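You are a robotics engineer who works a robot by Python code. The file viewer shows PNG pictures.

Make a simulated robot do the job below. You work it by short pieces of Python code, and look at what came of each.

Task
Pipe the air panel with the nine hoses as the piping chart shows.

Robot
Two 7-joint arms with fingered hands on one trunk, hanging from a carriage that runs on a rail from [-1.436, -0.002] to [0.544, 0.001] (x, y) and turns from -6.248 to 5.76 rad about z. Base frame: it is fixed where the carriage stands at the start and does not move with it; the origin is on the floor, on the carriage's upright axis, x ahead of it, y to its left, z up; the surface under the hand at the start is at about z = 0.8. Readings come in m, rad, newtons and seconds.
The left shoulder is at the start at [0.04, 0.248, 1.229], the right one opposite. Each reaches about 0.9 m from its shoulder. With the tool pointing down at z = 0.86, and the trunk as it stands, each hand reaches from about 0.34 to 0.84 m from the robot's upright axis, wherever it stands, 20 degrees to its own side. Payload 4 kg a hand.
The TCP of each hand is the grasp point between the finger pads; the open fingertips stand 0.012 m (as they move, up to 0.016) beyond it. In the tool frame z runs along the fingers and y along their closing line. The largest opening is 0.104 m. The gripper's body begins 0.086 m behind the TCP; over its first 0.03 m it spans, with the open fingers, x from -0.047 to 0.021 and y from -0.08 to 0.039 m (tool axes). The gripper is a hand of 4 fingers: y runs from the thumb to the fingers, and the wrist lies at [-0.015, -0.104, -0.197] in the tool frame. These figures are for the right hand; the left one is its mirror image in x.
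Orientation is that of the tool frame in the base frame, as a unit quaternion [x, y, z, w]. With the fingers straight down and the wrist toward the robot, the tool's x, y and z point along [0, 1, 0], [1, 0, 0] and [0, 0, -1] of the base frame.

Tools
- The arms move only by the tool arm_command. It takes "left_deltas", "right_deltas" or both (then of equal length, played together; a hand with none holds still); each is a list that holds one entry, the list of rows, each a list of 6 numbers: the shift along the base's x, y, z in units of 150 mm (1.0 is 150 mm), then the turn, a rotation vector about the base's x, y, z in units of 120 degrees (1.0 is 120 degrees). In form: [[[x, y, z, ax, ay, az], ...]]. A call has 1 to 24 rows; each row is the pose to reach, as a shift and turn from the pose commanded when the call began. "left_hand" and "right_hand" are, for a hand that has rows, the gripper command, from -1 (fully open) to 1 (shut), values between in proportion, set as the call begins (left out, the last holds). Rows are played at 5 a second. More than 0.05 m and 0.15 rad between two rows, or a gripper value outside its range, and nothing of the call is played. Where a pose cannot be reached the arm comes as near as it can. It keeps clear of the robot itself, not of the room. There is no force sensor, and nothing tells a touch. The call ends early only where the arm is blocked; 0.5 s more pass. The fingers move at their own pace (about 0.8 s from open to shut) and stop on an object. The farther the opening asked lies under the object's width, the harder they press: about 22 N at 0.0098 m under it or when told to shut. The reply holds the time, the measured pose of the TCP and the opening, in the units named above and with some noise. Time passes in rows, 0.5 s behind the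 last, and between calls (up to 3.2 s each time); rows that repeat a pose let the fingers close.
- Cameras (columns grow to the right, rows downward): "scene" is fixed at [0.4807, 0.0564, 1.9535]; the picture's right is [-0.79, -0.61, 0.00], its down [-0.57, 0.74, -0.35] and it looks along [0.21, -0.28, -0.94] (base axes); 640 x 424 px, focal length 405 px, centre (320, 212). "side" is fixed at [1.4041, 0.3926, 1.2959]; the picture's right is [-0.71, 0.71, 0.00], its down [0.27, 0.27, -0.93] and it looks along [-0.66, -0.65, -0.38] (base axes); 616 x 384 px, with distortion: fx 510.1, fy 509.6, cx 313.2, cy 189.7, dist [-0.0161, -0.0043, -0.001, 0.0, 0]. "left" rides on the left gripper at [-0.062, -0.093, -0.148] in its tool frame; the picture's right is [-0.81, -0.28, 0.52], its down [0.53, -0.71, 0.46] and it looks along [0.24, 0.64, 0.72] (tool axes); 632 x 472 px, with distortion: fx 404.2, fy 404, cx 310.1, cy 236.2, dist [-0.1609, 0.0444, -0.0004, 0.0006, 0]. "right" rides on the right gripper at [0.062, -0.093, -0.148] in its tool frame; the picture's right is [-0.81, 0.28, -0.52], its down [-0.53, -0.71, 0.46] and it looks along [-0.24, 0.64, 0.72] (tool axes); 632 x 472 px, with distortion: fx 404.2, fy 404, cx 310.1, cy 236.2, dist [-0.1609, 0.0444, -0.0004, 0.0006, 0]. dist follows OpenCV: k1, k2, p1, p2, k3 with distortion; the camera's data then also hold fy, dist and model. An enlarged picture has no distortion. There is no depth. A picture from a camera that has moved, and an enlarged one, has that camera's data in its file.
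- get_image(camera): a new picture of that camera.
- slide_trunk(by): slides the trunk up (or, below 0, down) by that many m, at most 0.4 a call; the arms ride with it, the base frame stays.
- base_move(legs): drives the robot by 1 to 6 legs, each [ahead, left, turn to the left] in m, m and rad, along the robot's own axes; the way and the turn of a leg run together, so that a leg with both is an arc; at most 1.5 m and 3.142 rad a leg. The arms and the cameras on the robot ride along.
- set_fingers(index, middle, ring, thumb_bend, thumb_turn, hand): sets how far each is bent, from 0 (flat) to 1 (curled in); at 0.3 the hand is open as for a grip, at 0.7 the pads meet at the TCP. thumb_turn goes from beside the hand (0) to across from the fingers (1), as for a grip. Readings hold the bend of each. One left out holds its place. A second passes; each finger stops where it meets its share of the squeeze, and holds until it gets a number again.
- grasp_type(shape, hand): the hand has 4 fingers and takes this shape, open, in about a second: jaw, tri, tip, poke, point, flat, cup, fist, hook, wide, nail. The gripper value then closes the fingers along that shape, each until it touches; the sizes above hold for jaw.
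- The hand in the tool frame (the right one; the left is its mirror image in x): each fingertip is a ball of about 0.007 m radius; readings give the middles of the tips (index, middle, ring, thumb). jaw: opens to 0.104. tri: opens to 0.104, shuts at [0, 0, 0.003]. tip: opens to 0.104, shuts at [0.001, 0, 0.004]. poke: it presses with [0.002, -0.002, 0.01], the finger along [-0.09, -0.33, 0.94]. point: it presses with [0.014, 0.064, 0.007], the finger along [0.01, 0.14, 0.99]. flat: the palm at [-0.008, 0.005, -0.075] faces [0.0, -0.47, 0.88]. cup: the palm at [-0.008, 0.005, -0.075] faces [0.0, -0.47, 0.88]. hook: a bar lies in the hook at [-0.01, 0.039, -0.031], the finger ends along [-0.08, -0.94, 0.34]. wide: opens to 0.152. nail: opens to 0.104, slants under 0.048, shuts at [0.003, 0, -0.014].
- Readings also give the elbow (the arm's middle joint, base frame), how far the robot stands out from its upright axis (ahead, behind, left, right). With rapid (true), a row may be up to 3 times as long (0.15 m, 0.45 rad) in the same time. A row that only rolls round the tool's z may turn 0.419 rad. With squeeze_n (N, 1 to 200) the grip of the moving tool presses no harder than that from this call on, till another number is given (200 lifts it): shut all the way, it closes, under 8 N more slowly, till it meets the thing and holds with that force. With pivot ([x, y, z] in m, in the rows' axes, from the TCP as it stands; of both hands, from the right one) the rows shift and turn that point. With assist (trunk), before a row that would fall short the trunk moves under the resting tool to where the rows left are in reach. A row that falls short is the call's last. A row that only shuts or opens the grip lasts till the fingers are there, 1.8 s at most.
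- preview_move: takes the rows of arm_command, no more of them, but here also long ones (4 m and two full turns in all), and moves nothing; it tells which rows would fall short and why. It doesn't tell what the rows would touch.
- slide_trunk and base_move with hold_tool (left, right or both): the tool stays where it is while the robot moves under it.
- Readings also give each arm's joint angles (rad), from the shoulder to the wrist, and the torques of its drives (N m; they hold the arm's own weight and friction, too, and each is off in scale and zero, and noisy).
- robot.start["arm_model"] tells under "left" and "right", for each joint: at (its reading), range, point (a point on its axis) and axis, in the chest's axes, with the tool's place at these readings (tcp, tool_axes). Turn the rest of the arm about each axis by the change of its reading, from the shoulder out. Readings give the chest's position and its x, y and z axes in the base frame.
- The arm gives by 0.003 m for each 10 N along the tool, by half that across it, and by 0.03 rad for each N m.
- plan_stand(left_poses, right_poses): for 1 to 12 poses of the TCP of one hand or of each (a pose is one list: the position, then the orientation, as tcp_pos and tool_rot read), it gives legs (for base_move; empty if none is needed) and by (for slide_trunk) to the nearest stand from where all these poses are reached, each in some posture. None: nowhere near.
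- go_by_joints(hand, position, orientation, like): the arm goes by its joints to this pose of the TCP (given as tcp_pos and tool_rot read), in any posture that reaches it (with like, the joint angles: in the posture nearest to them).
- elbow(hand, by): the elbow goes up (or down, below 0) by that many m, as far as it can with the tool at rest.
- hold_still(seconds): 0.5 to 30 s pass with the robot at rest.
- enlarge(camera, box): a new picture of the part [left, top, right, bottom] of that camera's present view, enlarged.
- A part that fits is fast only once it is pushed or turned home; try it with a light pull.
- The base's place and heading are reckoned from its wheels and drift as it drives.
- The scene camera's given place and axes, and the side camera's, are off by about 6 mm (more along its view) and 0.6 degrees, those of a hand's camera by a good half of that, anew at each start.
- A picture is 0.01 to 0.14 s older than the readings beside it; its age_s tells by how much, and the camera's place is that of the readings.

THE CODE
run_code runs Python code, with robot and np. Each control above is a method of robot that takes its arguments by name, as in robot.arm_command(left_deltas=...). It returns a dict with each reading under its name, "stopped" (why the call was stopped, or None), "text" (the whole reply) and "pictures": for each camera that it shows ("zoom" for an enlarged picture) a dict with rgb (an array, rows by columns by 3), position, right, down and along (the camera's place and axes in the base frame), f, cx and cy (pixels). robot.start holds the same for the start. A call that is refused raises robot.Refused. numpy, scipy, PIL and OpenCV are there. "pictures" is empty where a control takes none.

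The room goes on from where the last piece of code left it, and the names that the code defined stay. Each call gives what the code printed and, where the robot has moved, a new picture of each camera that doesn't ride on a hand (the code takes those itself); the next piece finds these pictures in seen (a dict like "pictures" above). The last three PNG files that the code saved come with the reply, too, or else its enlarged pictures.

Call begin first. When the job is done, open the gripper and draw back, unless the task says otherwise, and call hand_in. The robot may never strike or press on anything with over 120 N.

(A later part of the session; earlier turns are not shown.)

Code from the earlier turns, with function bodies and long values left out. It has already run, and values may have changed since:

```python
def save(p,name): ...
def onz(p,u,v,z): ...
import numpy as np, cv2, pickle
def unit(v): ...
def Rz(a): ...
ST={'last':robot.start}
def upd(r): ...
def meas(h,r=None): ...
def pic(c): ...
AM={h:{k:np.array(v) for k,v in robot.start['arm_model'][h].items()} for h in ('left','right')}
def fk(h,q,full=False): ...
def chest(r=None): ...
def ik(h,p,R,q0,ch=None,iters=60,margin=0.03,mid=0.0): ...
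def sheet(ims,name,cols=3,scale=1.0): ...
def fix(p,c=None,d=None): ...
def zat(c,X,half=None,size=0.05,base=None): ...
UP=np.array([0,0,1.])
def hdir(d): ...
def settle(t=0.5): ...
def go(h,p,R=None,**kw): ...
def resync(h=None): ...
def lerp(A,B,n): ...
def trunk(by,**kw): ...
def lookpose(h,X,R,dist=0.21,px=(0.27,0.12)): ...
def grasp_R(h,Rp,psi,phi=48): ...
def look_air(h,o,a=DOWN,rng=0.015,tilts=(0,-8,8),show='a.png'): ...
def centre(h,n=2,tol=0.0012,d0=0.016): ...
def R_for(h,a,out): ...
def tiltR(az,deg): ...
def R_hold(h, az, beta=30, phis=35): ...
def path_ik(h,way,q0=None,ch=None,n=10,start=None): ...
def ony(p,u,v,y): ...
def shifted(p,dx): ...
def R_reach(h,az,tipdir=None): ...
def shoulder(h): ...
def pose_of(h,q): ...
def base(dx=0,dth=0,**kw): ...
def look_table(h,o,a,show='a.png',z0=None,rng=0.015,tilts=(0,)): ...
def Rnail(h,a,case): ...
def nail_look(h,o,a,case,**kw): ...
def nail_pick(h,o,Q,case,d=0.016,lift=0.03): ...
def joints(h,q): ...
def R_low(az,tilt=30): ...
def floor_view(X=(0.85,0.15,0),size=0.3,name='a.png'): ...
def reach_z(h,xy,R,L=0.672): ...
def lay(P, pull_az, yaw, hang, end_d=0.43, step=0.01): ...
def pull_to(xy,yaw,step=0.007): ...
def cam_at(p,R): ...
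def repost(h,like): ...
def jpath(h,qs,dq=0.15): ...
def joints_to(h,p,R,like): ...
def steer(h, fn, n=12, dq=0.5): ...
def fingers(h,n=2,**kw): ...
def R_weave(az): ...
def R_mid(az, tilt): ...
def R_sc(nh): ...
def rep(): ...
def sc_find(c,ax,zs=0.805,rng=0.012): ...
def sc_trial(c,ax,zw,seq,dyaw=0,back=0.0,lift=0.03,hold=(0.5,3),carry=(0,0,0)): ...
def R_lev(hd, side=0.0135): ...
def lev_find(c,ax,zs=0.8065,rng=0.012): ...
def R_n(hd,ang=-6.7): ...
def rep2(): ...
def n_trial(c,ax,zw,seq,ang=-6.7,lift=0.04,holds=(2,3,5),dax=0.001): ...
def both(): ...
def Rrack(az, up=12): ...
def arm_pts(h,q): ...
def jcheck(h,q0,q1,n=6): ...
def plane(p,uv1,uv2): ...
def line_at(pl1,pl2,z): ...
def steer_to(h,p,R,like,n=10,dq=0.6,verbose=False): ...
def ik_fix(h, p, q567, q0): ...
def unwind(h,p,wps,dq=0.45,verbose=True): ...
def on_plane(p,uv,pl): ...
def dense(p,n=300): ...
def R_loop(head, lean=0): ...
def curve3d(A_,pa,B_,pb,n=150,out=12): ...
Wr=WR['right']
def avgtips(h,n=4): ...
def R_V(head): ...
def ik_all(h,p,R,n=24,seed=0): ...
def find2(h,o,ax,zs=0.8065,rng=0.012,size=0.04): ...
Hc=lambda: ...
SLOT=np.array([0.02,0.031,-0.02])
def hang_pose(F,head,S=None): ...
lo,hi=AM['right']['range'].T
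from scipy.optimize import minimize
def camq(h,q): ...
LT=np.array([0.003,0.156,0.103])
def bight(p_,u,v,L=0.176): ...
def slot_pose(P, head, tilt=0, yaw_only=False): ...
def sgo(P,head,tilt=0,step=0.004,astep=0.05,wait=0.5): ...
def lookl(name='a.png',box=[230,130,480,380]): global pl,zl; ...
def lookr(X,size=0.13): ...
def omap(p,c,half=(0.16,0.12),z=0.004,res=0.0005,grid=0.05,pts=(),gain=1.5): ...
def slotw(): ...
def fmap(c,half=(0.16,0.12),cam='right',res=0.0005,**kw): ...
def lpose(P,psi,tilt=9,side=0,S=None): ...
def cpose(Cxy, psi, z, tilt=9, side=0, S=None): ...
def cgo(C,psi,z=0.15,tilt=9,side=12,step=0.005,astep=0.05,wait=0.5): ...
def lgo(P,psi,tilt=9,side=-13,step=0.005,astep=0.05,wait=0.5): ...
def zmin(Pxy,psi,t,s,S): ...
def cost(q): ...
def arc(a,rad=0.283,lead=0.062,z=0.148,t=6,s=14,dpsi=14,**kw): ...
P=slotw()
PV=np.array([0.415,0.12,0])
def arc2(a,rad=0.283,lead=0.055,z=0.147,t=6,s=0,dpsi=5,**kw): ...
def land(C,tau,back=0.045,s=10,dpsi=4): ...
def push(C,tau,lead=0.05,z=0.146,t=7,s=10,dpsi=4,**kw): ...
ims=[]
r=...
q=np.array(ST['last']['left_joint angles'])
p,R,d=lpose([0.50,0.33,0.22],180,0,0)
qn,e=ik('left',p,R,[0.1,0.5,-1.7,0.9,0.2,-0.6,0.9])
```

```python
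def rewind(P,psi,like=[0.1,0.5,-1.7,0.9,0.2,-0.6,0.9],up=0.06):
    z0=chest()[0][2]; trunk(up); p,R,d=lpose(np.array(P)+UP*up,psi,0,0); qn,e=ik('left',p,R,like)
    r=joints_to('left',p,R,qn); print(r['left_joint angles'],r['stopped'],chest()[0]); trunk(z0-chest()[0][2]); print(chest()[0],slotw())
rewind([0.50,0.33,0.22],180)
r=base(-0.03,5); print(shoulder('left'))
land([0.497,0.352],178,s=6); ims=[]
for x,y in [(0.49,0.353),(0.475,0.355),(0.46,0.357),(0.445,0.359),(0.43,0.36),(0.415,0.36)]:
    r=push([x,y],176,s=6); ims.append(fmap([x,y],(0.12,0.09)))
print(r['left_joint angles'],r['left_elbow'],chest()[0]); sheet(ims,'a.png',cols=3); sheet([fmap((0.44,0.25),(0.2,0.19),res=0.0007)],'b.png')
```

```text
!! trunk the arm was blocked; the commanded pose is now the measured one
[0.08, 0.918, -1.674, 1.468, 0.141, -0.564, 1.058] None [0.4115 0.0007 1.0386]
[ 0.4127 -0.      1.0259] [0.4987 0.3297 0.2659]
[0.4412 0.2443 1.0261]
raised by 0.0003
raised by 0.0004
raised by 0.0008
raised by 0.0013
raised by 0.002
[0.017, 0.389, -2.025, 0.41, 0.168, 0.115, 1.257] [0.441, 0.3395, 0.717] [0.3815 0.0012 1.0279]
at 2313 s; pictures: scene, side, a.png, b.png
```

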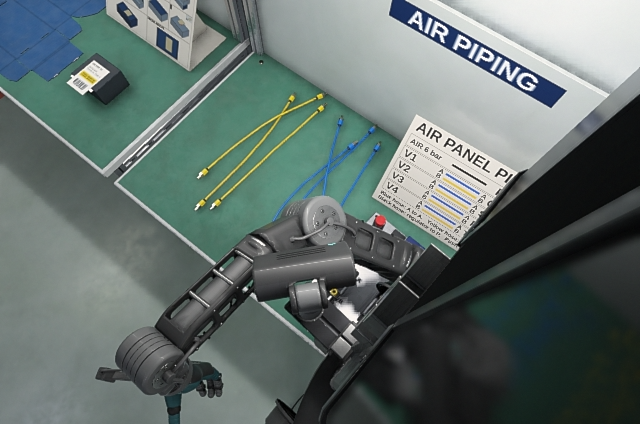

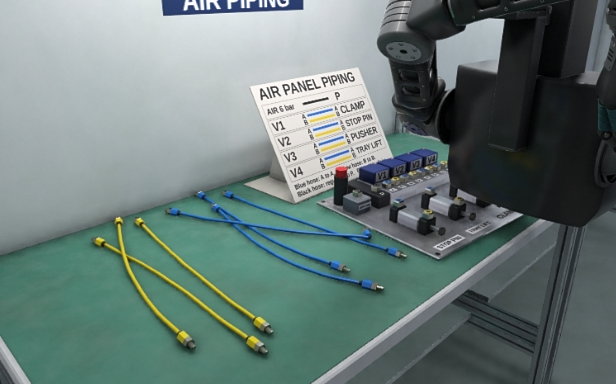

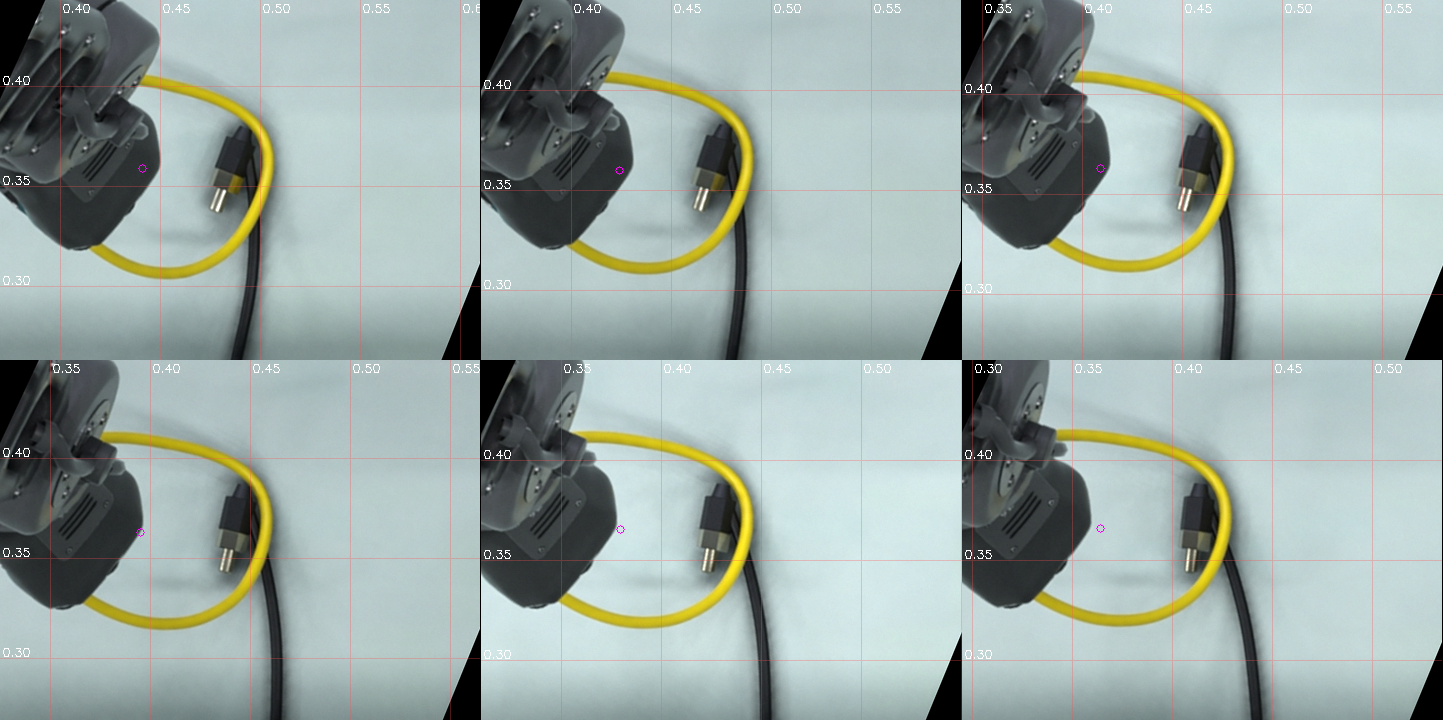

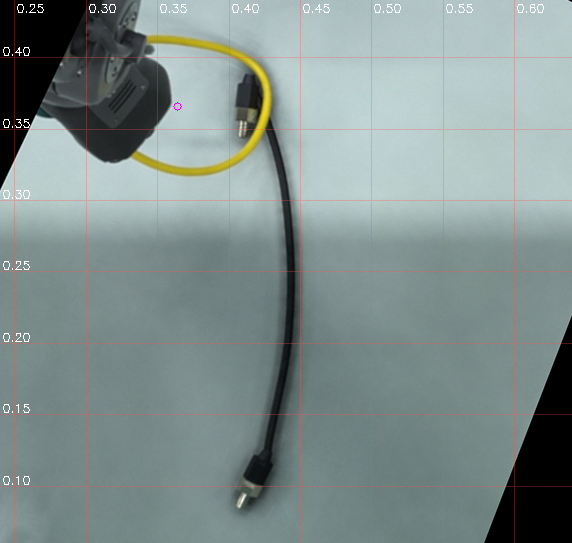

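```python
P=slotw(); lgo([P[0]+0.06,P[1],0.17],180,3,3,step=0.005); lgo([P[0]+0.07,P[1],0.21],180,0,0,step=0.005)
for k in ['left_joint torques','right_joint torques','left_joint angles','right_joint angles','trunk travel left (down, up)']: print(k,ST['last'][k])
r=upd(robot.slide_trunk(by=0.03)); print(r['stopped']); print(r['text'][-1500:]); settle(); resync(); print(chest()[0])
```

```text
left_joint torques [0.21, 6.02, 1.35, 2.06, 0.04, -0.04, 0.04]
right_joint torques [11.23, 8.09, 5.86, -3.18, 0.42, -0.06, 0.02]
left_joint angles [0.182, 0.749, -1.915, 1.117, 0.061, -0.353, 1.216]
right_joint angles [2.265, -0.309, -1.319, 1.155, -0.674, 1.688, -0.525]
trunk travel left (down, up) [-0.149, 0.614]
None
time: 2323.2
left_tcp_pos: [0.3925, 0.373, 0.2455]
left_tool_rot: [0.836, 0.422, -0.17, -0.308]
left_opening: 0.0577
left_shape: fingers
left_bend: [0.75, 0.75, 0.75, 0.0, 0.96]
left_fingertips: [[-0.0053, -0.0038, -0.0046], [0.0098, -0.0027, -0.0054], [0.026, -0.004, -0.0085], [-0.0008, -0.076, -0.0056]]
left_joint angles: [0.199, 0.75, -1.944, 1.126, 0.051, -0.356, 1.248]
left_joint torques: [1.41, 6.07, 0.95, 2.28, 0.05, -0.14, -0.08]
left_elbow: [0.4986, 0.4401, 0.8024]
right_tcp_pos: [0.6025, 0.2596, 1.1571]
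right_tool_rot: [0.869, 0.22, -0.197, -0.398]
right_opening: 0.0961
right_shape: jaw
right_bend: [0.31, 0.3, 0.3, 0.33, 0.97]
right_fingertips: [[0.0068, 0.0587, 0.0017], [-0.011, 0.059, 0.0034], [-0.027, 0.0598, 0.0004], [-0.0003, -0.0603, 0.0015]]
right_joint angles: [2.267, -0.309, -1.318, 1.152, -0.672, 1.691, -0.525]
right_joint torques: [11.71, 7.46, 6.26, -3.05, 0.41, -0.06, -0.08]
right_elbow: [0.6396, -0.1389, 1.2524]
trunk travel left (down, up): [-0.179, 0.584]
robot x, y, heading: [0.3828, 0.0013, -0.079]
stands out: [0.347, 0.094, 0.523, 0.319]
chest position: [0.3817, 0.0006, 1.0558]
chest axes: [[0.9967, -0.081, -0.0001], [0.081, 0.9967, -0.0001], [0.0001, 0.0001, 1.0]]
[0.3818 0.0007 1.0558]
at 2324 s; pictures: scene, side
```

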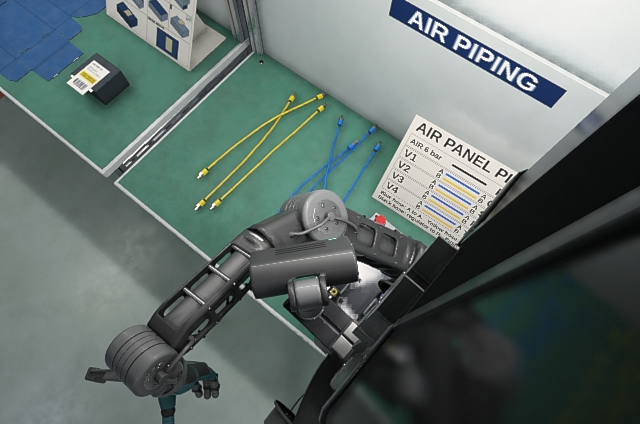

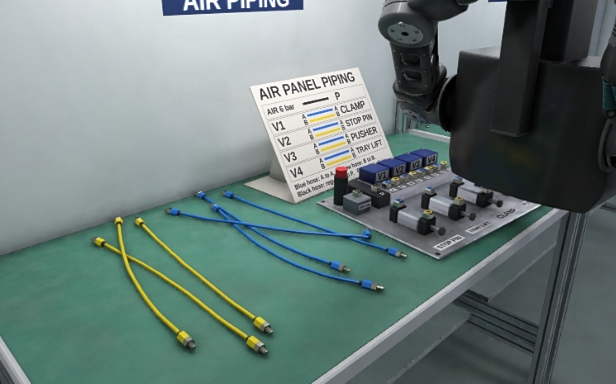

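```python
trunk(1.024-chest()[0][2]); r=base(-0.04,-12); print(shoulder('left'),chest()[0])
PV=np.array([0.415,0.38,0]); land([0.425,0.098],176,back=0.05,s=14,dpsi=14); ims=[]
for a in [-86,-92,-98,-104,-110,-116]:
    r=arc(a,rad=0.283,step=0.003,dpsi=12); c=PV+hdir(a)*0.26; ims.append(fmap(c[:2],(0.12,0.09)))
print(r['left_joint angles'],r['left_elbow'],chest()[0]); sheet(ims,'a.png',cols=3)
```

```text
[0.4512 0.2264 1.0261] [0.3408 0.0004 1.0261]
raised by 0.0002
raised by 0.0037
raised by 0.0076
[-0.276, 0.089, -1.34, 0.401, -0.442, -0.082, 1.15] [0.3748, 0.2506, 0.7117] [0.3419 0.0007 1.0246]
at 2379 s; pictures: scene, side, a.png
```

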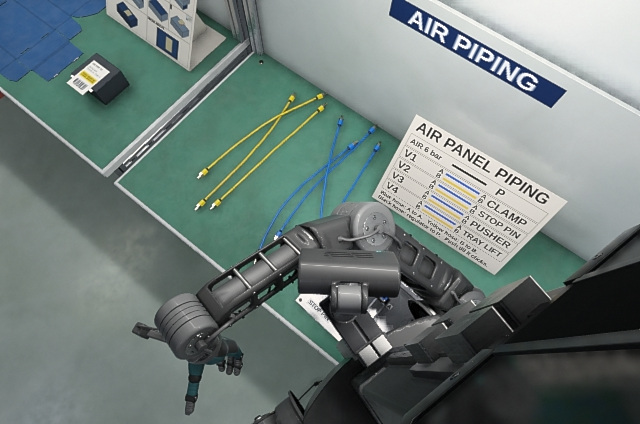

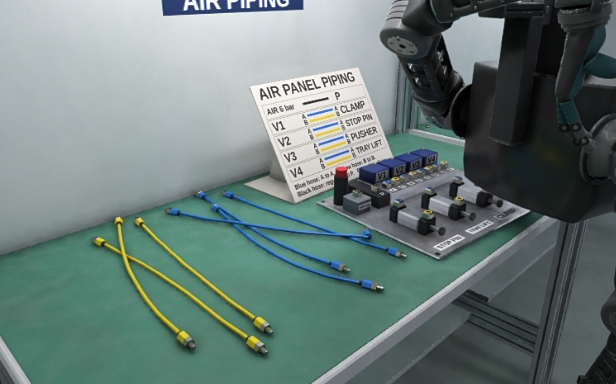

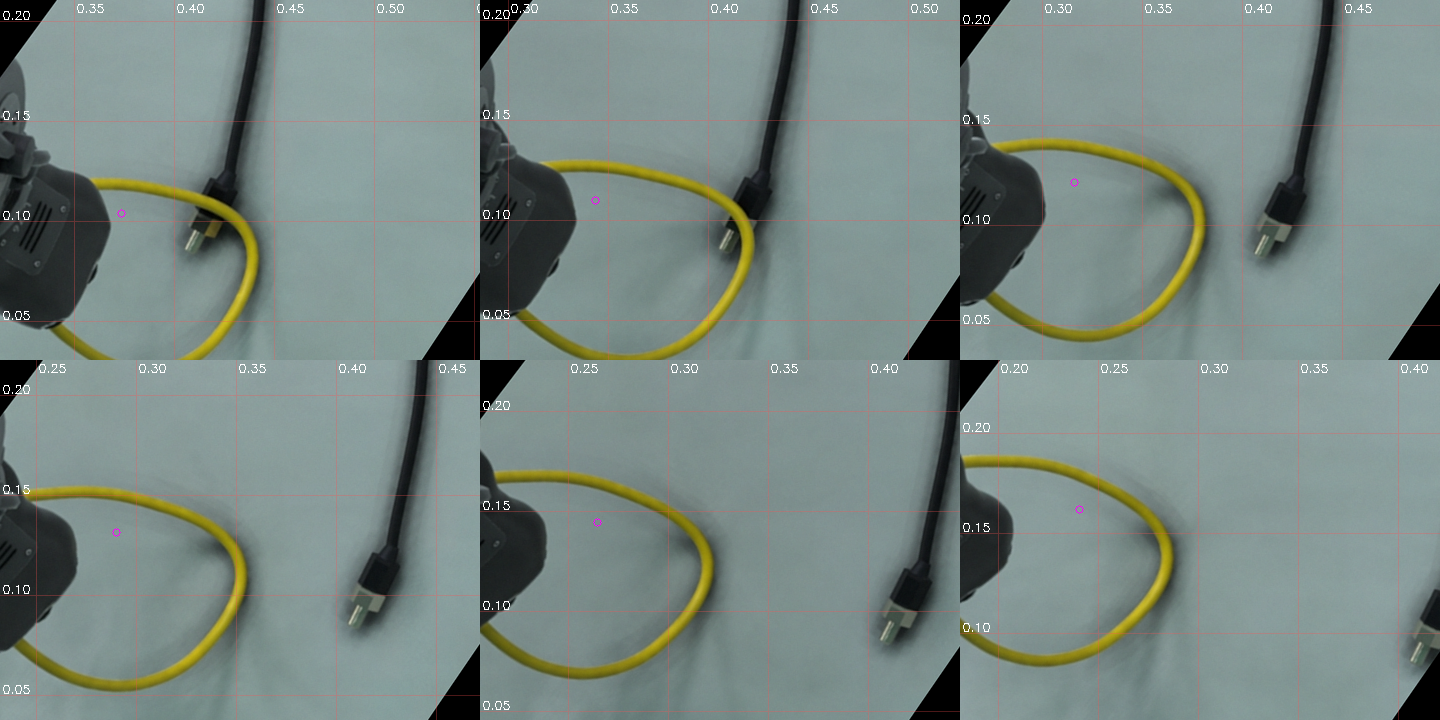

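```python
land([0.43,0.118],172,back=0.05,s=14,dpsi=10); ims=[]
for a in [-83,-87,-91,-96]:
    r=arc(a,rad=0.262,step=0.003,dpsi=6); c=PV+hdir(a)*0.26; ims.append(fmap(c[:2],(0.09,0.07),res=0.0004))
print(r['left_joint angles'],r['left_elbow'],chest()[0]); sheet(ims,'a.png',cols=2)
```

```text
[-0.162, 0.176, -1.389, 0.546, 0.141, -0.112, 0.885] [0.4117, 0.2638, 0.6986] [ 0.3421 -0.      1.0256]
at 2416 s; pictures: scene, side, a.png
```

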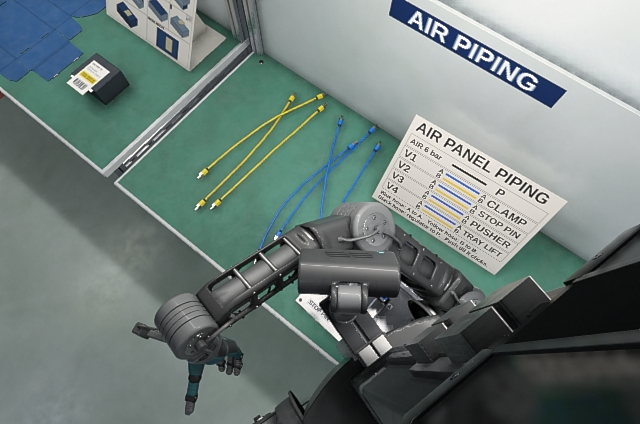

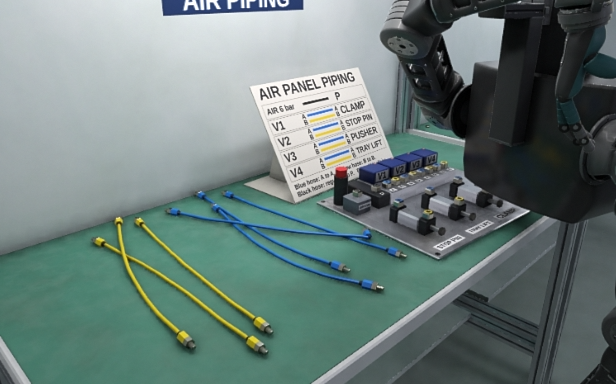

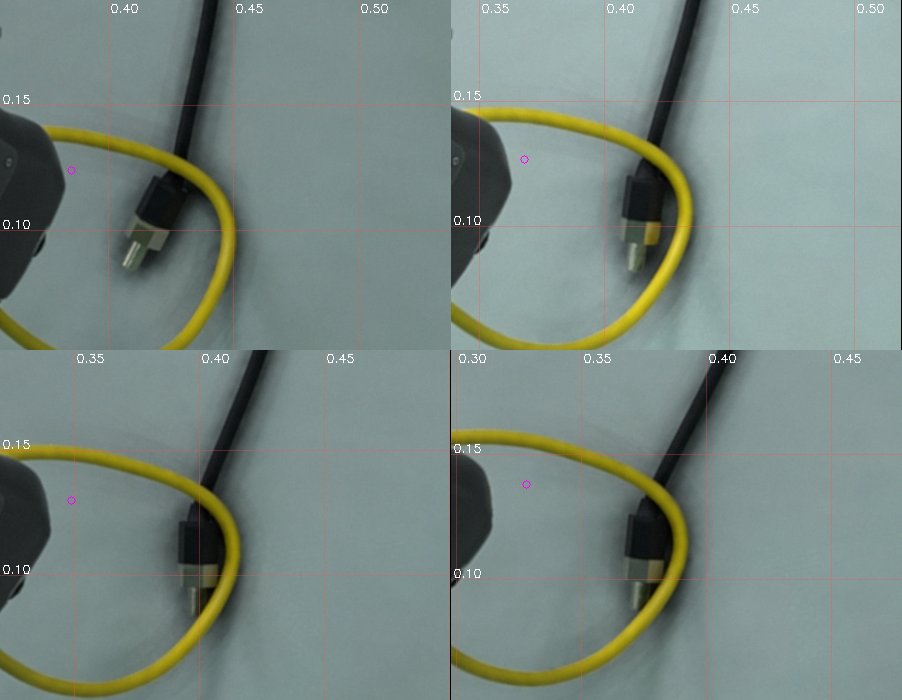

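```python
r=base(-0.10,0,hold_tool='left'); print(shoulder('left'),chest()[0]); ims=[]
for a in [-101,-107,-113,-119,-125,-131]:
    r=arc(a,rad=0.266,step=0.003,dpsi=8); c=PV+hdir(a)*0.26; ims.append(fmap(c[:2],(0.12,0.09)))
print(r['left_joint angles'],r['left_elbow'],chest()[0]); sheet(ims,'a.png',cols=3); sheet([fmap((0.33,0.25),(0.2,0.19),res=0.0007)],'b.png')
```

```text
[0.3505 0.2265 1.0257] [0.2401 0.0005 1.0257]
[-0.042, 0.239, -1.969, 0.532, 0.216, -0.103, 0.803] [0.34, 0.2803, 0.708] [0.2404 0.0001 1.0259]
at 2441 s; pictures: scene, side, a.png, b.png
```

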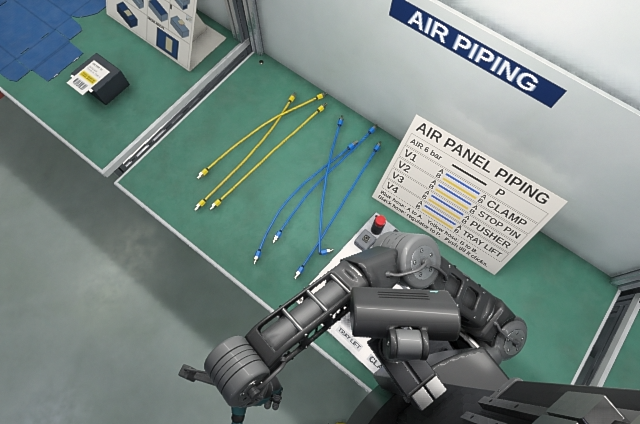

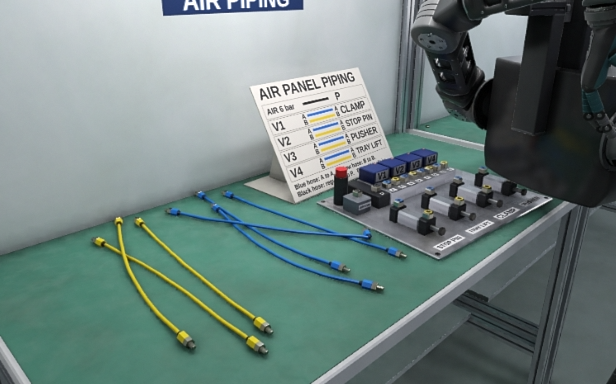

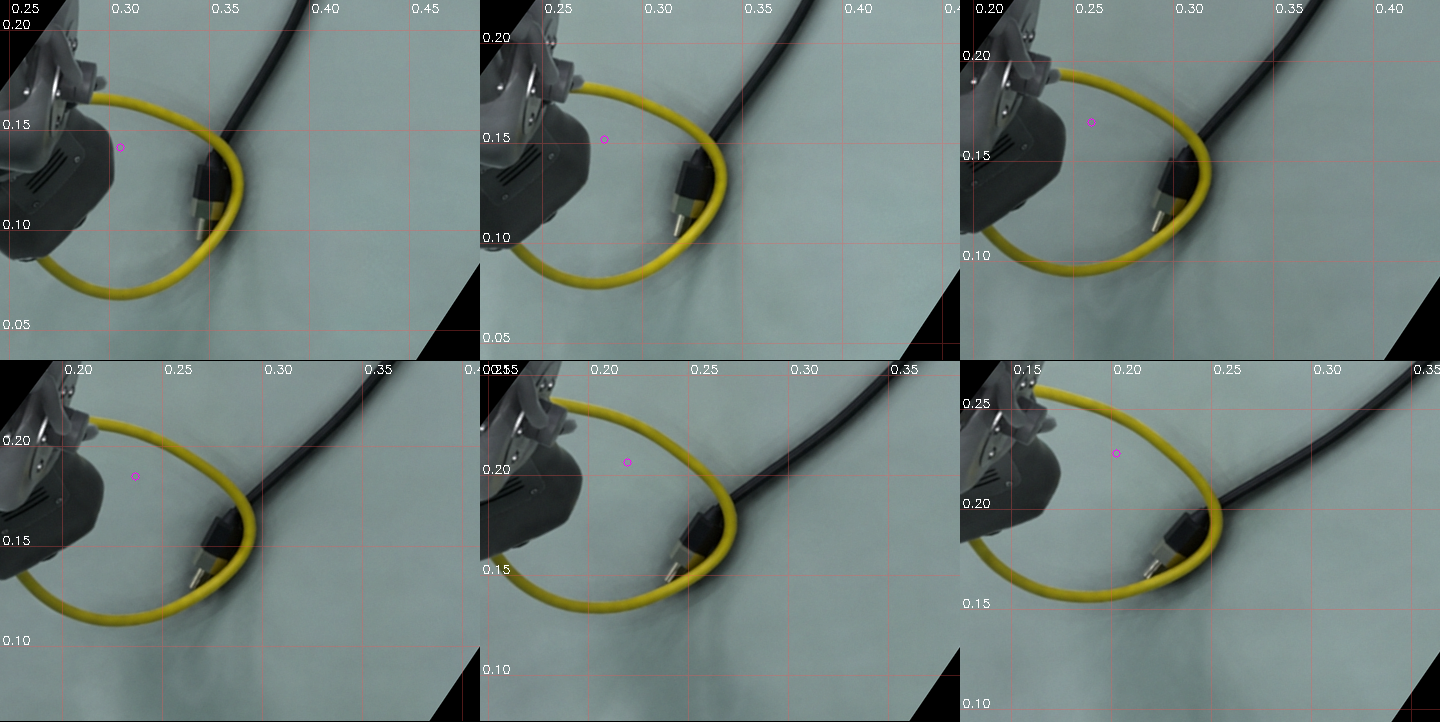

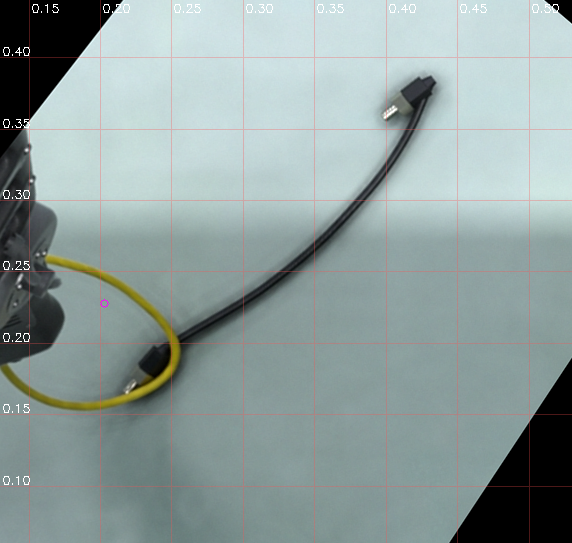

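```python
P=slotw(); Q=P-hdir(135)*0.075; lgo([Q[0],Q[1],0.165],147,3,10,step=0.004); lgo([Q[0],Q[1],0.215],147,0,3,step=0.005); r=lgo([0.36,0.36,0.24],170,0,0,step=0.008); print(r['left_joint angles'])
sheet([fmap((0.33,0.25),(0.2,0.19),res=0.0007)],'b.png')
trunk(0.17); print(chest()[0])
for h in ['left','right']:
    print(h); 
    for k,v in AM[h].items(): print(' ',k,np.round(np.array(v),4).tolist())
```

```text
[0.099, 0.885, -1.775, 1.307, 0.031, -0.431, 1.164]
!! trunk the arm was blocked; the commanded pose is now the measured one
[0.2402 0.0009 1.0476]
left
  at [0.6102, -0.1314, -0.6346, 1.9633, -0.1402, -2.0092, 0.5758]
  range [[-1.1519, 2.9671], [-0.4014, 2.5656], [-2.5656, 2.5656], [0.0349, 2.5133], [-2.8623, 2.8623], [-2.0071, 2.0071], [-3.002, 3.002]]
  point [[0.04, 0.1765, 0.0], [0.04, 0.2483, 0.0], [0.0953, 0.2355, -0.0791], [0.2433, 0.1877, -0.2475], [0.3062, 0.1216, -0.1748], [0.3902, 0.0038, 0.0154], [0.4232, 0.0038, -0.0285]]
  axis [[0.0, -1.0, 0.0], [0.8195, 0.0, 0.573], [-0.5681, 0.131, 0.8125], [-0.5463, -0.7983, -0.2533], [-0.3514, 0.493, -0.7959], [-0.4348, -0.8388, -0.3276], [-0.6016, -0.0002, 0.7988]]
Traceback (most recent call last):
  File "code228", line 6, in <module>
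    for k,v in AM[h].items(): print(' ',k,np.round(np.array(v),4).tolist())
                                          ~~~~~~~~^^^^^^^^^^^^^^^
numpy._core._exceptions._UFuncOutputCastingError: Cannot cast ufunc 'multiply' output from dtype('float64') to dtype('bool') with casting rule 'same_kind'
at 2460 s; pictures: scene, side, b.png
```

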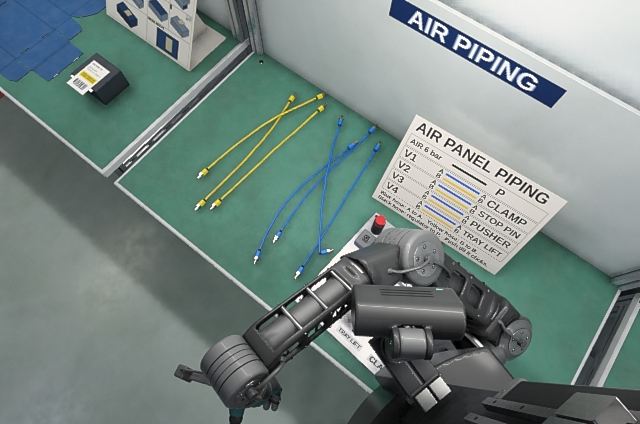

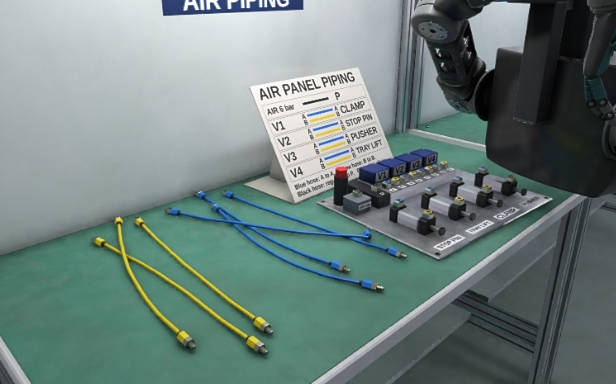

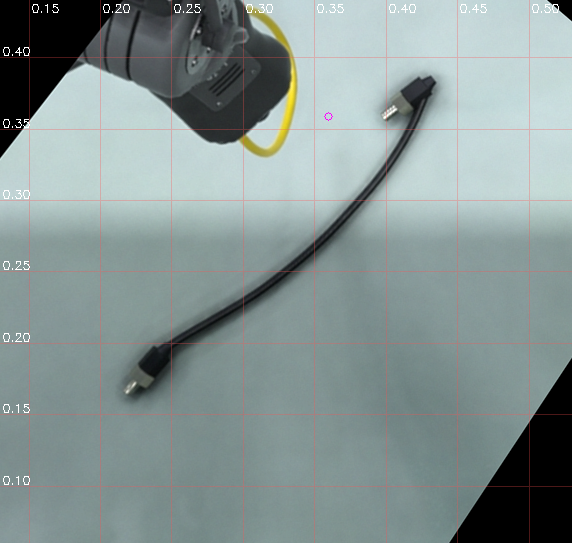

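```python
for i in range(4):
    r=upd(robot.slide_trunk(by=0.02)); print(r['stopped'],r['chest position'],r['trunk travel left (down, up)']); print('  R',r['right_joint angles'],r['right_joint torques']); print('  L',r['left_joint angles'],r['left_joint torques'])
    if r['stopped']: print(r['text'][:600]); break
settle(); resync()
```

```text
None [0.2398, 0.0001, 1.0664] [-0.187, 0.576]
  R [2.265, -0.305, -1.319, 1.159, -0.672, 1.686, -0.524] [11.51, 7.88, 6.65, -3.48, 0.45, 0.02, -0.03]
  L [0.122, 0.883, -1.808, 1.307, 0.021, -0.431, 1.196] [-0.45, 7.09, 1.25, 3.13, -0.07, -0.2, 0.02]
None [0.2412, 0.0007, 1.0829] [-0.207, 0.556]
  R [2.267, -0.305, -1.319, 1.159, -0.672, 1.686, -0.525] [11.64, 8.06, 6.42, -3.15, 0.47, -0.11, 0.03]
  L [0.12, 0.885, -1.808, 1.309, 0.019, -0.431, 1.196] [-0.02, 6.37, 1.05, 2.45, 0.16, -0.04, -0.04]
None [0.2395, 0.0004, 1.1047] [-0.227, 0.536]
  R [2.271, -0.305, -1.319, 1.157, -0.668, 1.688, -0.525] [11.95, 8.14, 6.28, -2.8, 0.44, -0.03, -0.07]
  L [0.124, 0.885, -1.812, 1.311, 0.017, -0.431, 1.199] [0.06, 7.08, 1.23, 3.23, 0.02, -0.17, -0.01]
None [0.2397, -0.0002, 1.1251] [-0.247, 0.516]
  R [2.271, -0.307, -1.321, 1.155, -0.667, 1.686, -0.527] [11.36, 8.35, 6.71, -3.28, 0.47, -0.07, -0.05]
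  L [0.12, 0.885, -1.808, 1.309, 0.017, -0.431, 1.197] [0.02, 7.24, 0.85, 3.37, 0.09, -0.14, 0.0]
at 2466 s; pictures: scene, side
```

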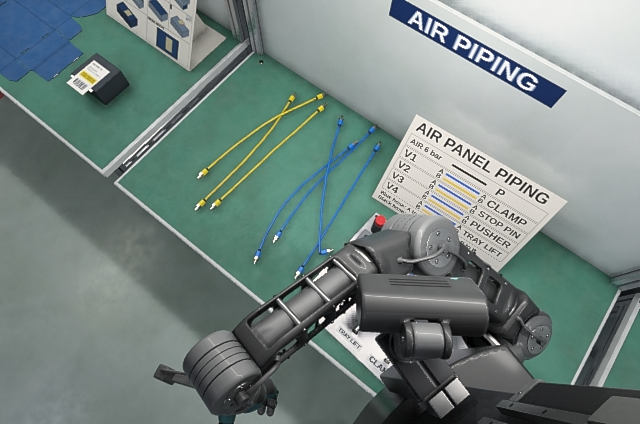

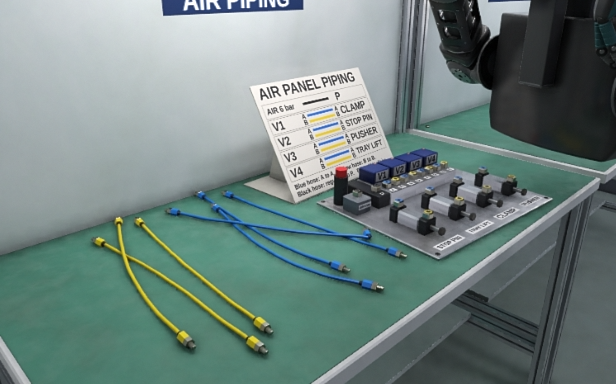

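```python
r=go('right',*pose_of('right',np.array([1.8,0.0,-1.3,1.25,-0.9,1.3,0.1])),step=0.02,astep=0.08); print(r['right_joint angles'],r['right_elbow'])
trunk(0.04); trunk(0.04); print(chest()[0])
r=base(-0.01-chest()[0][0],0); r=base(0,47); print(r['robot x, y, heading'],chest()[0],slotw(),r['left_elbow'],meas('right')[0])
c,C=chest(); P=c+C@np.array([0.36,0.24,-0.70]); hd=np.degrees(np.arctan2(C[1,0],C[0,0])); print(P,hd)
r=lgo(P,hd+170,-5,0,step=0.012,astep=0.08); print(r['left_joint angles'],r['left_elbow'])
```

```text
[2.033, 0.031, -1.614, 1.257, -0.515, 1.161, -0.079] [0.4932, -0.3117, 1.2699]
[0.2401 0.0008 1.2033]
[-0.0173, 0.0006, 0.533] [-0.0112 -0.001   1.2049] [-0.1963  0.3303  0.4223] [-0.2092, 0.4426, 0.9795] [0.2222 0.4349 1.2579]
[0.1754 0.3894 0.5049] 30.763305643145678
[0.819, 0.628, -1.955, 1.339, 0.887, -0.728, 0.375] [-0.0208, 0.4795, 1.0071]
at 2502 s; pictures: scene, side
```

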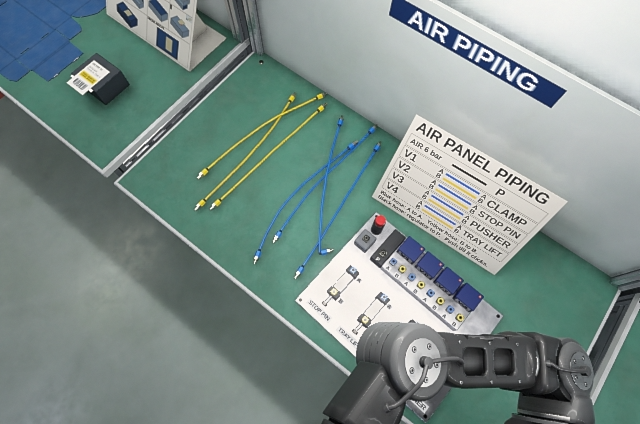

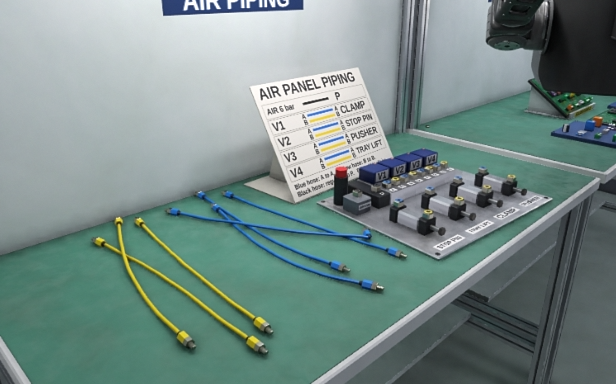

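```python
r=base(0,69.3); print(r['robot x, y, heading'],chest()[0],slotw(),r['left_elbow'],meas('right')[0],shoulder('left'),shoulder('right'))
pr=fix(pic('right')); pl=fix(pic('left')); sheet([pr,pl],'a.png',cols=2)
```

```text
[-0.0099, -0.0013, 1.758] [-0.0112 -0.001   1.2045] [-0.3143  0.3068  0.5043] [-0.4675, 0.1547, 1.002] [-0.341   0.3675  1.2579] [-0.2626 -0.0086  1.2045] [0.2251 0.0851 1.2045]
at 2527 s; pictures: scene, side, a.png
```

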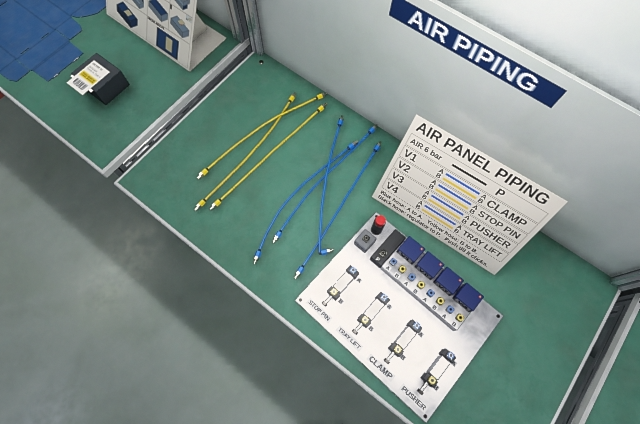

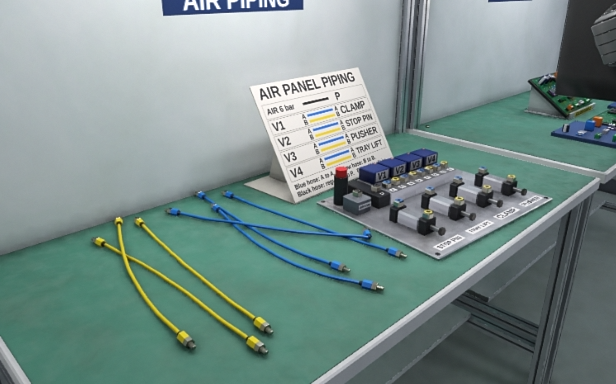

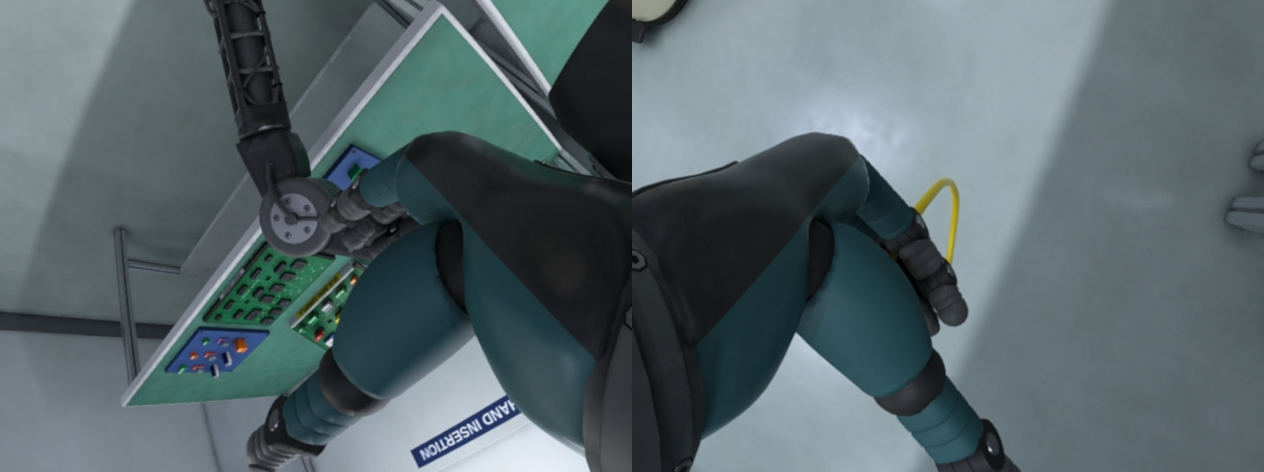

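```python
sc=fix(pic('scene'),'scene'); sd=fix(pic('side'),'side')
print('scene plate corners',[np.round(onz(sc,*uv,0.808),3) for uv in [(427,421),(503,314),(296,299)]])
print('scene edge',[np.round(onz(sc,*uv,0.80),3) for uv in [(114,182),(260,306),(398,421)]])
print('right: neighbour corner',np.round(onz(pr,437,2,0.80),3),np.round(onz(pr,121,405,0.80),3),'our corner',np.round(onz(pr,478,2,0.80),3),'blue board',[np.round(onz(pr,*uv,0.805),3) for uv in [(353,146),(379,160),(322,182)]])
print('side: our corner',np.round(onz(sd,600,180,0.80),3),'nb board',np.round(onz(sd,550,131,0.805),3))
z=zat('scene',[0.17,-0.02,0.8],size=0.12,base=sc); sheet([omap(z,(0.17,-0.03),(0.13,0.10),z=0.802,res=0.0004,gain=1)],'a.png')
```

```text
scene plate corners [array([ 0.171, -0.016,  0.808]), array([ 0.145, -0.37 ,  0.808]), array([ 0.624, -0.052,  0.808])]
scene edge [array([1.298, 0.012, 0.8  ]), array([0.693, 0.024, 0.8  ]), array([0.227, 0.028, 0.8  ])]
right: neighbour corner [-0.154  0.028  0.8  ] [-1.536  0.021  0.8  ] our corner [-0.106 -0.04   0.8  ] blue board [array([-0.427, -0.032,  0.805]), array([-0.429, -0.113,  0.805]), array([-0.522, -0.03 ,  0.805])]
side: our corner [-0.067  0.026  0.8  ] nb board [-0.457 -0.265  0.805]
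at 2529 s; pictures: a.png
```

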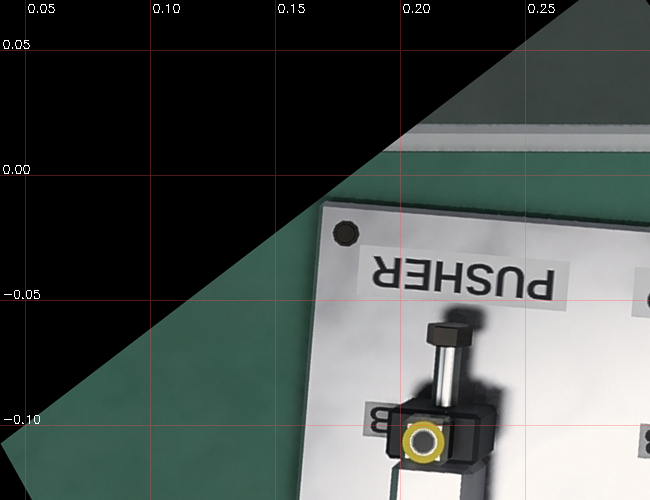

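```python
def edge_clear(Sx,E,yz=(0.026,0.80)):
    a=Sx[1:]; b=E[1:]; p=np.array(yz); t=np.clip((p-a)@(b-a)/((b-a)@(b-a)),0,1); v=a+t*(b-a)-p
    n=np.array([-(b-a)[1],(b-a)[0]]); return np.linalg.norm(v)*np.sign(v@n)
def stand(bx,hd,z=0.958): return np.array([bx,-0.001,z]),Rz(hd)
def best_left(Bxy,ch,r=0.058,q2min=-0.37,q0=[0.5,-0.3,-1.0,0.6,0.2,-0.4,0.5]):
    c,C=ch
    def f(q):
        x,T,P,A=fk('left',q,True); return c+C@(x+T@LT),c+C@P[1],c+C@P[3],c+C@P[5]
    cons=[{'type':'eq','fun':lambda q:f(q)[0][:2]-Bxy},{'type':'ineq','fun':lambda q:edge_clear(f(q)[1],f(q)[2])-r},{'type':'ineq','fun':lambda q:0.6745-np.linalg.norm(f(q)[3]-f(q)[1])}]
    b=list(zip(lo+0.03,hi-0.03)); b[1]=(q2min,2.0)
    s=minimize(lambda q:f(q)[0][2],q0,bounds=b,constraints=cons,method='SLSQP'); return s.x,f(s.x)
for hd in (97,100,103):
    ch=stand(-0.011,hd); Sr=ch[0]+ch[1]@[0.04,-0.2483,0]; print(hd,Sr)
    for B in [(0.06,0.10),(0.09,0.10),(0.11,0.12),(0.13,0.15)]:
        print('  ',B,round(np.linalg.norm(Sr[:2]-B),3),[round(float(best_left(B,ch,0.058,m)[1][0][2]),3) for m in (-0.37,-0.25,-0.15)],np.round(best_left(B,ch)[0],2))
```

```text
97 [0.2306 0.069  0.958 ]
   (0.06, 0.1) 0.173 [-0.017, -0.017, -0.017] [ 0.54 -0.15 -2.54  0.76  1.27 -0.33  0.53]
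   (0.09, 0.1) 0.144 [-0.008, -0.008, -0.007] [ 0.54 -0.18 -2.54  0.76  1.27 -0.33  0.54]
   (0.11, 0.12) 0.131 [-0.004, -0.004, -0.002] [ 0.54 -0.21 -2.54  0.72  1.25 -0.32  0.55]
   (0.13, 0.15) 0.129 [0.001, 0.001, 0.006] [ 0.54 -0.24 -2.54  0.67  1.22 -0.29  0.57]
100 [0.2266 0.0815 0.958 ]
   (0.06, 0.1) 0.168 [0.002, 0.002, 0.002] [ 0.62 -0.15 -2.54  0.86  1.32 -0.4   0.5 ]
   (0.09, 0.1) 0.138 [0.011, 0.011, 0.012] [ 0.61 -0.19 -2.54  0.85  1.32 -0.39  0.52]
   (0.11, 0.12) 0.123 [0.015, 0.015, 0.017] [ 0.61 -0.22 -2.54  0.81  1.31 -0.37  0.53]
   (0.13, 0.15) 0.118 [0.018, 0.018, 0.024] [ 0.6  -0.25 -2.54  0.76  1.29 -0.35  0.53]
103 [0.2219 0.0938 0.958 ]
   (0.06, 0.1) 0.162 [0.023, 0.023, 0.023] [ 0.68 -0.17 -2.54  0.94  1.34 -0.46  0.37]
   (0.09, 0.1) 0.132 [0.032, 0.032, 0.033] [ 0.68 -0.21 -2.54  0.93  1.33 -0.45  0.35]
   (0.11, 0.12) 0.115 [0.034, 0.034, 0.038] [ 0.67 -0.23 -2.54  0.9   1.34 -0.43  0.44]
   (0.13, 0.15) 0.108 [0.037, 0.037, 0.044] [ 0.67 -0.27 -2.54  0.85  1.33 -0.4   0.47]
at 2529 s; pictures: none, as the robot has not moved
```

```python
t=fingers('right',2,index=0.75,middle=0.0,ring=0.75,thumb_bend=0.6,thumb_turn=0.3); print(t,np.linalg.norm(t-Wr,axis=1))
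for b in (0.05,0.1,0.15):
    t=fingers('right',2,middle=b); print(b,avgtips('right',4)[1],np.linalg.norm(t[1]-Wr))
pr=fix(pic('right')); save(pr,'a.png')
```

```text
[[ 0.0049 -0.0045 -0.0042]
 [-0.01    0.1054 -0.0199]
 [-0.0266 -0.0027 -0.0079]
 [ 0.0575 -0.0203 -0.0107]] [0.2183 0.2748 0.2153 0.2171]
0.05 [-0.0096  0.0986 -0.0137] 0.27376471649940576
0.1 [-0.0108  0.0918 -0.008 ] 0.2726656744073225
0.15 [-0.0105  0.0851 -0.003 ] 0.2714461088319374
at 2546 s; pictures: scene, side, a.png
```

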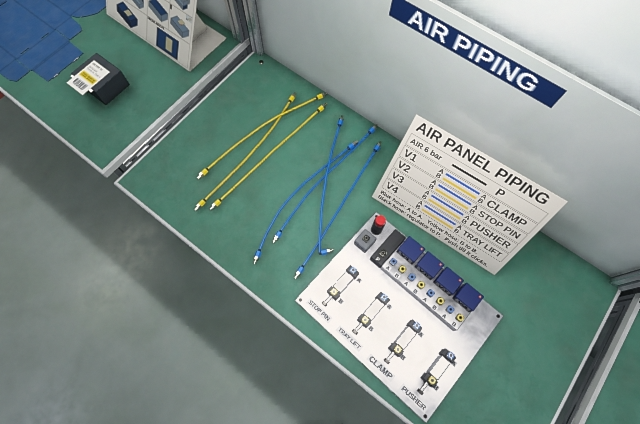

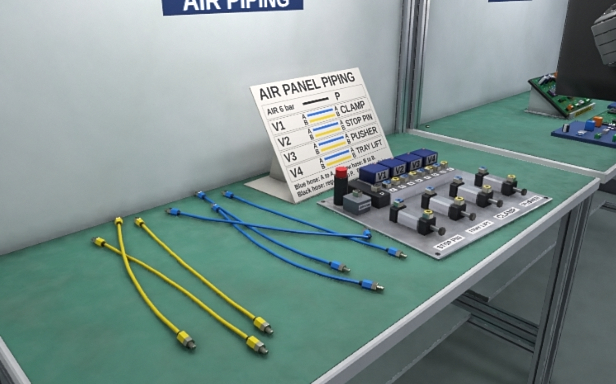

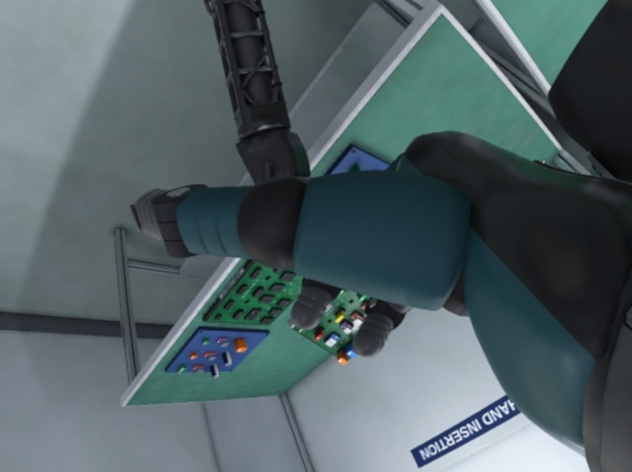

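```python
fingers('right',2,index=0.8,middle=0.0,ring=0.8,thumb_bend=0.3,thumb_turn=1.0); TIP=avgtips('right',8)[1]; print(TIP,np.linalg.norm(TIP-Wr))
GT=unit(TIP-Wr); BK=unit(np.array([0,1,0.])-GT*GT[1])
def fpose(F,back,S=None,lean=None):
    # middle fingertip centre at F, back of the hand towards azimuth 'back'; hand in line with shoulder->F
    S=shoulder('right') if S is None else S; u=unit(np.array(F)-S)
    if lean is not None: u=unit(u+np.array(lean))
    w=hdir(back); w=unit(w-u*(w@u)); R=np.c_[u,w,np.cross(u,w)]@np.c_[GT,BK,np.cross(GT,BK)].T
    p=np.array(F)-R@TIP; return p,R,np.linalg.norm(p+R@Wr-S)
dz=chest()[0][2]-0.958
p,R,d=fpose([0.25,0.30,0.08+dz],210); print(d)
for s in ([0.4,0.3,-2.0,0.8,0.0,0.3,-2.0],[0.4,0.3,-2.0,0.8,0.0,-0.3,2.0],[0.4,0.3,-2.0,0.8,-1.5,0.3,-0.5],[0.4,0.3,-2.0,0.8,2,0.3,1.5],[0.4,0.3,-1.3,0.8,0,-0.3,2.8],[0.4,0.3,-1.3,0.8,0,-0.3,-2.8]):
    q,e=ik('right',p,R,s); print(np.round(q,2),round(e,4),arm_pts('right',q))
print(ST['last']['right_joint angles'])
```

```text
[-0.011   0.1058 -0.0202] 0.27488988704570416
0.6293861591332731
[-0.21 -0.15  0.45  0.95 -0.48 -0.32 -1.93] 0.0 (array([0.2 , 0.04, 0.88]), array([0.24, 0.23, 0.59]))
[ 0.63  0.38 -2.54  0.95  0.16 -0.66  0.39] 0.0 (array([0.3 , 0.26, 0.94]), array([0.24, 0.23, 0.59]))
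[ 0.09  0.55 -1.28  0.95 -0.23 -0.65 -0.4 ] 0.0001 (array([0.36, 0.15, 0.91]), array([0.24, 0.23, 0.59]))
[-0.03  0.5  -1.    0.95  2.83  0.62  2.57] 0.0002 (array([0.35, 0.12, 0.91]), array([0.24, 0.23, 0.59]))
[ 0.07 -0.37  1.22  0.91  0.16 -0.21  2.97] 0.006 (array([0.13, 0.1 , 0.89]), array([0.25, 0.23, 0.59]))
[-0.26  0.1  -0.03  0.95 -0.53 -0.43 -1.36] 0.0 (array([0.27, 0.04, 0.88]), array([0.24, 0.23, 0.59]))
[2.046, 0.03, -1.621, 1.253, -0.499, 1.162, -0.084]
at 2553 s; pictures: scene, side
```

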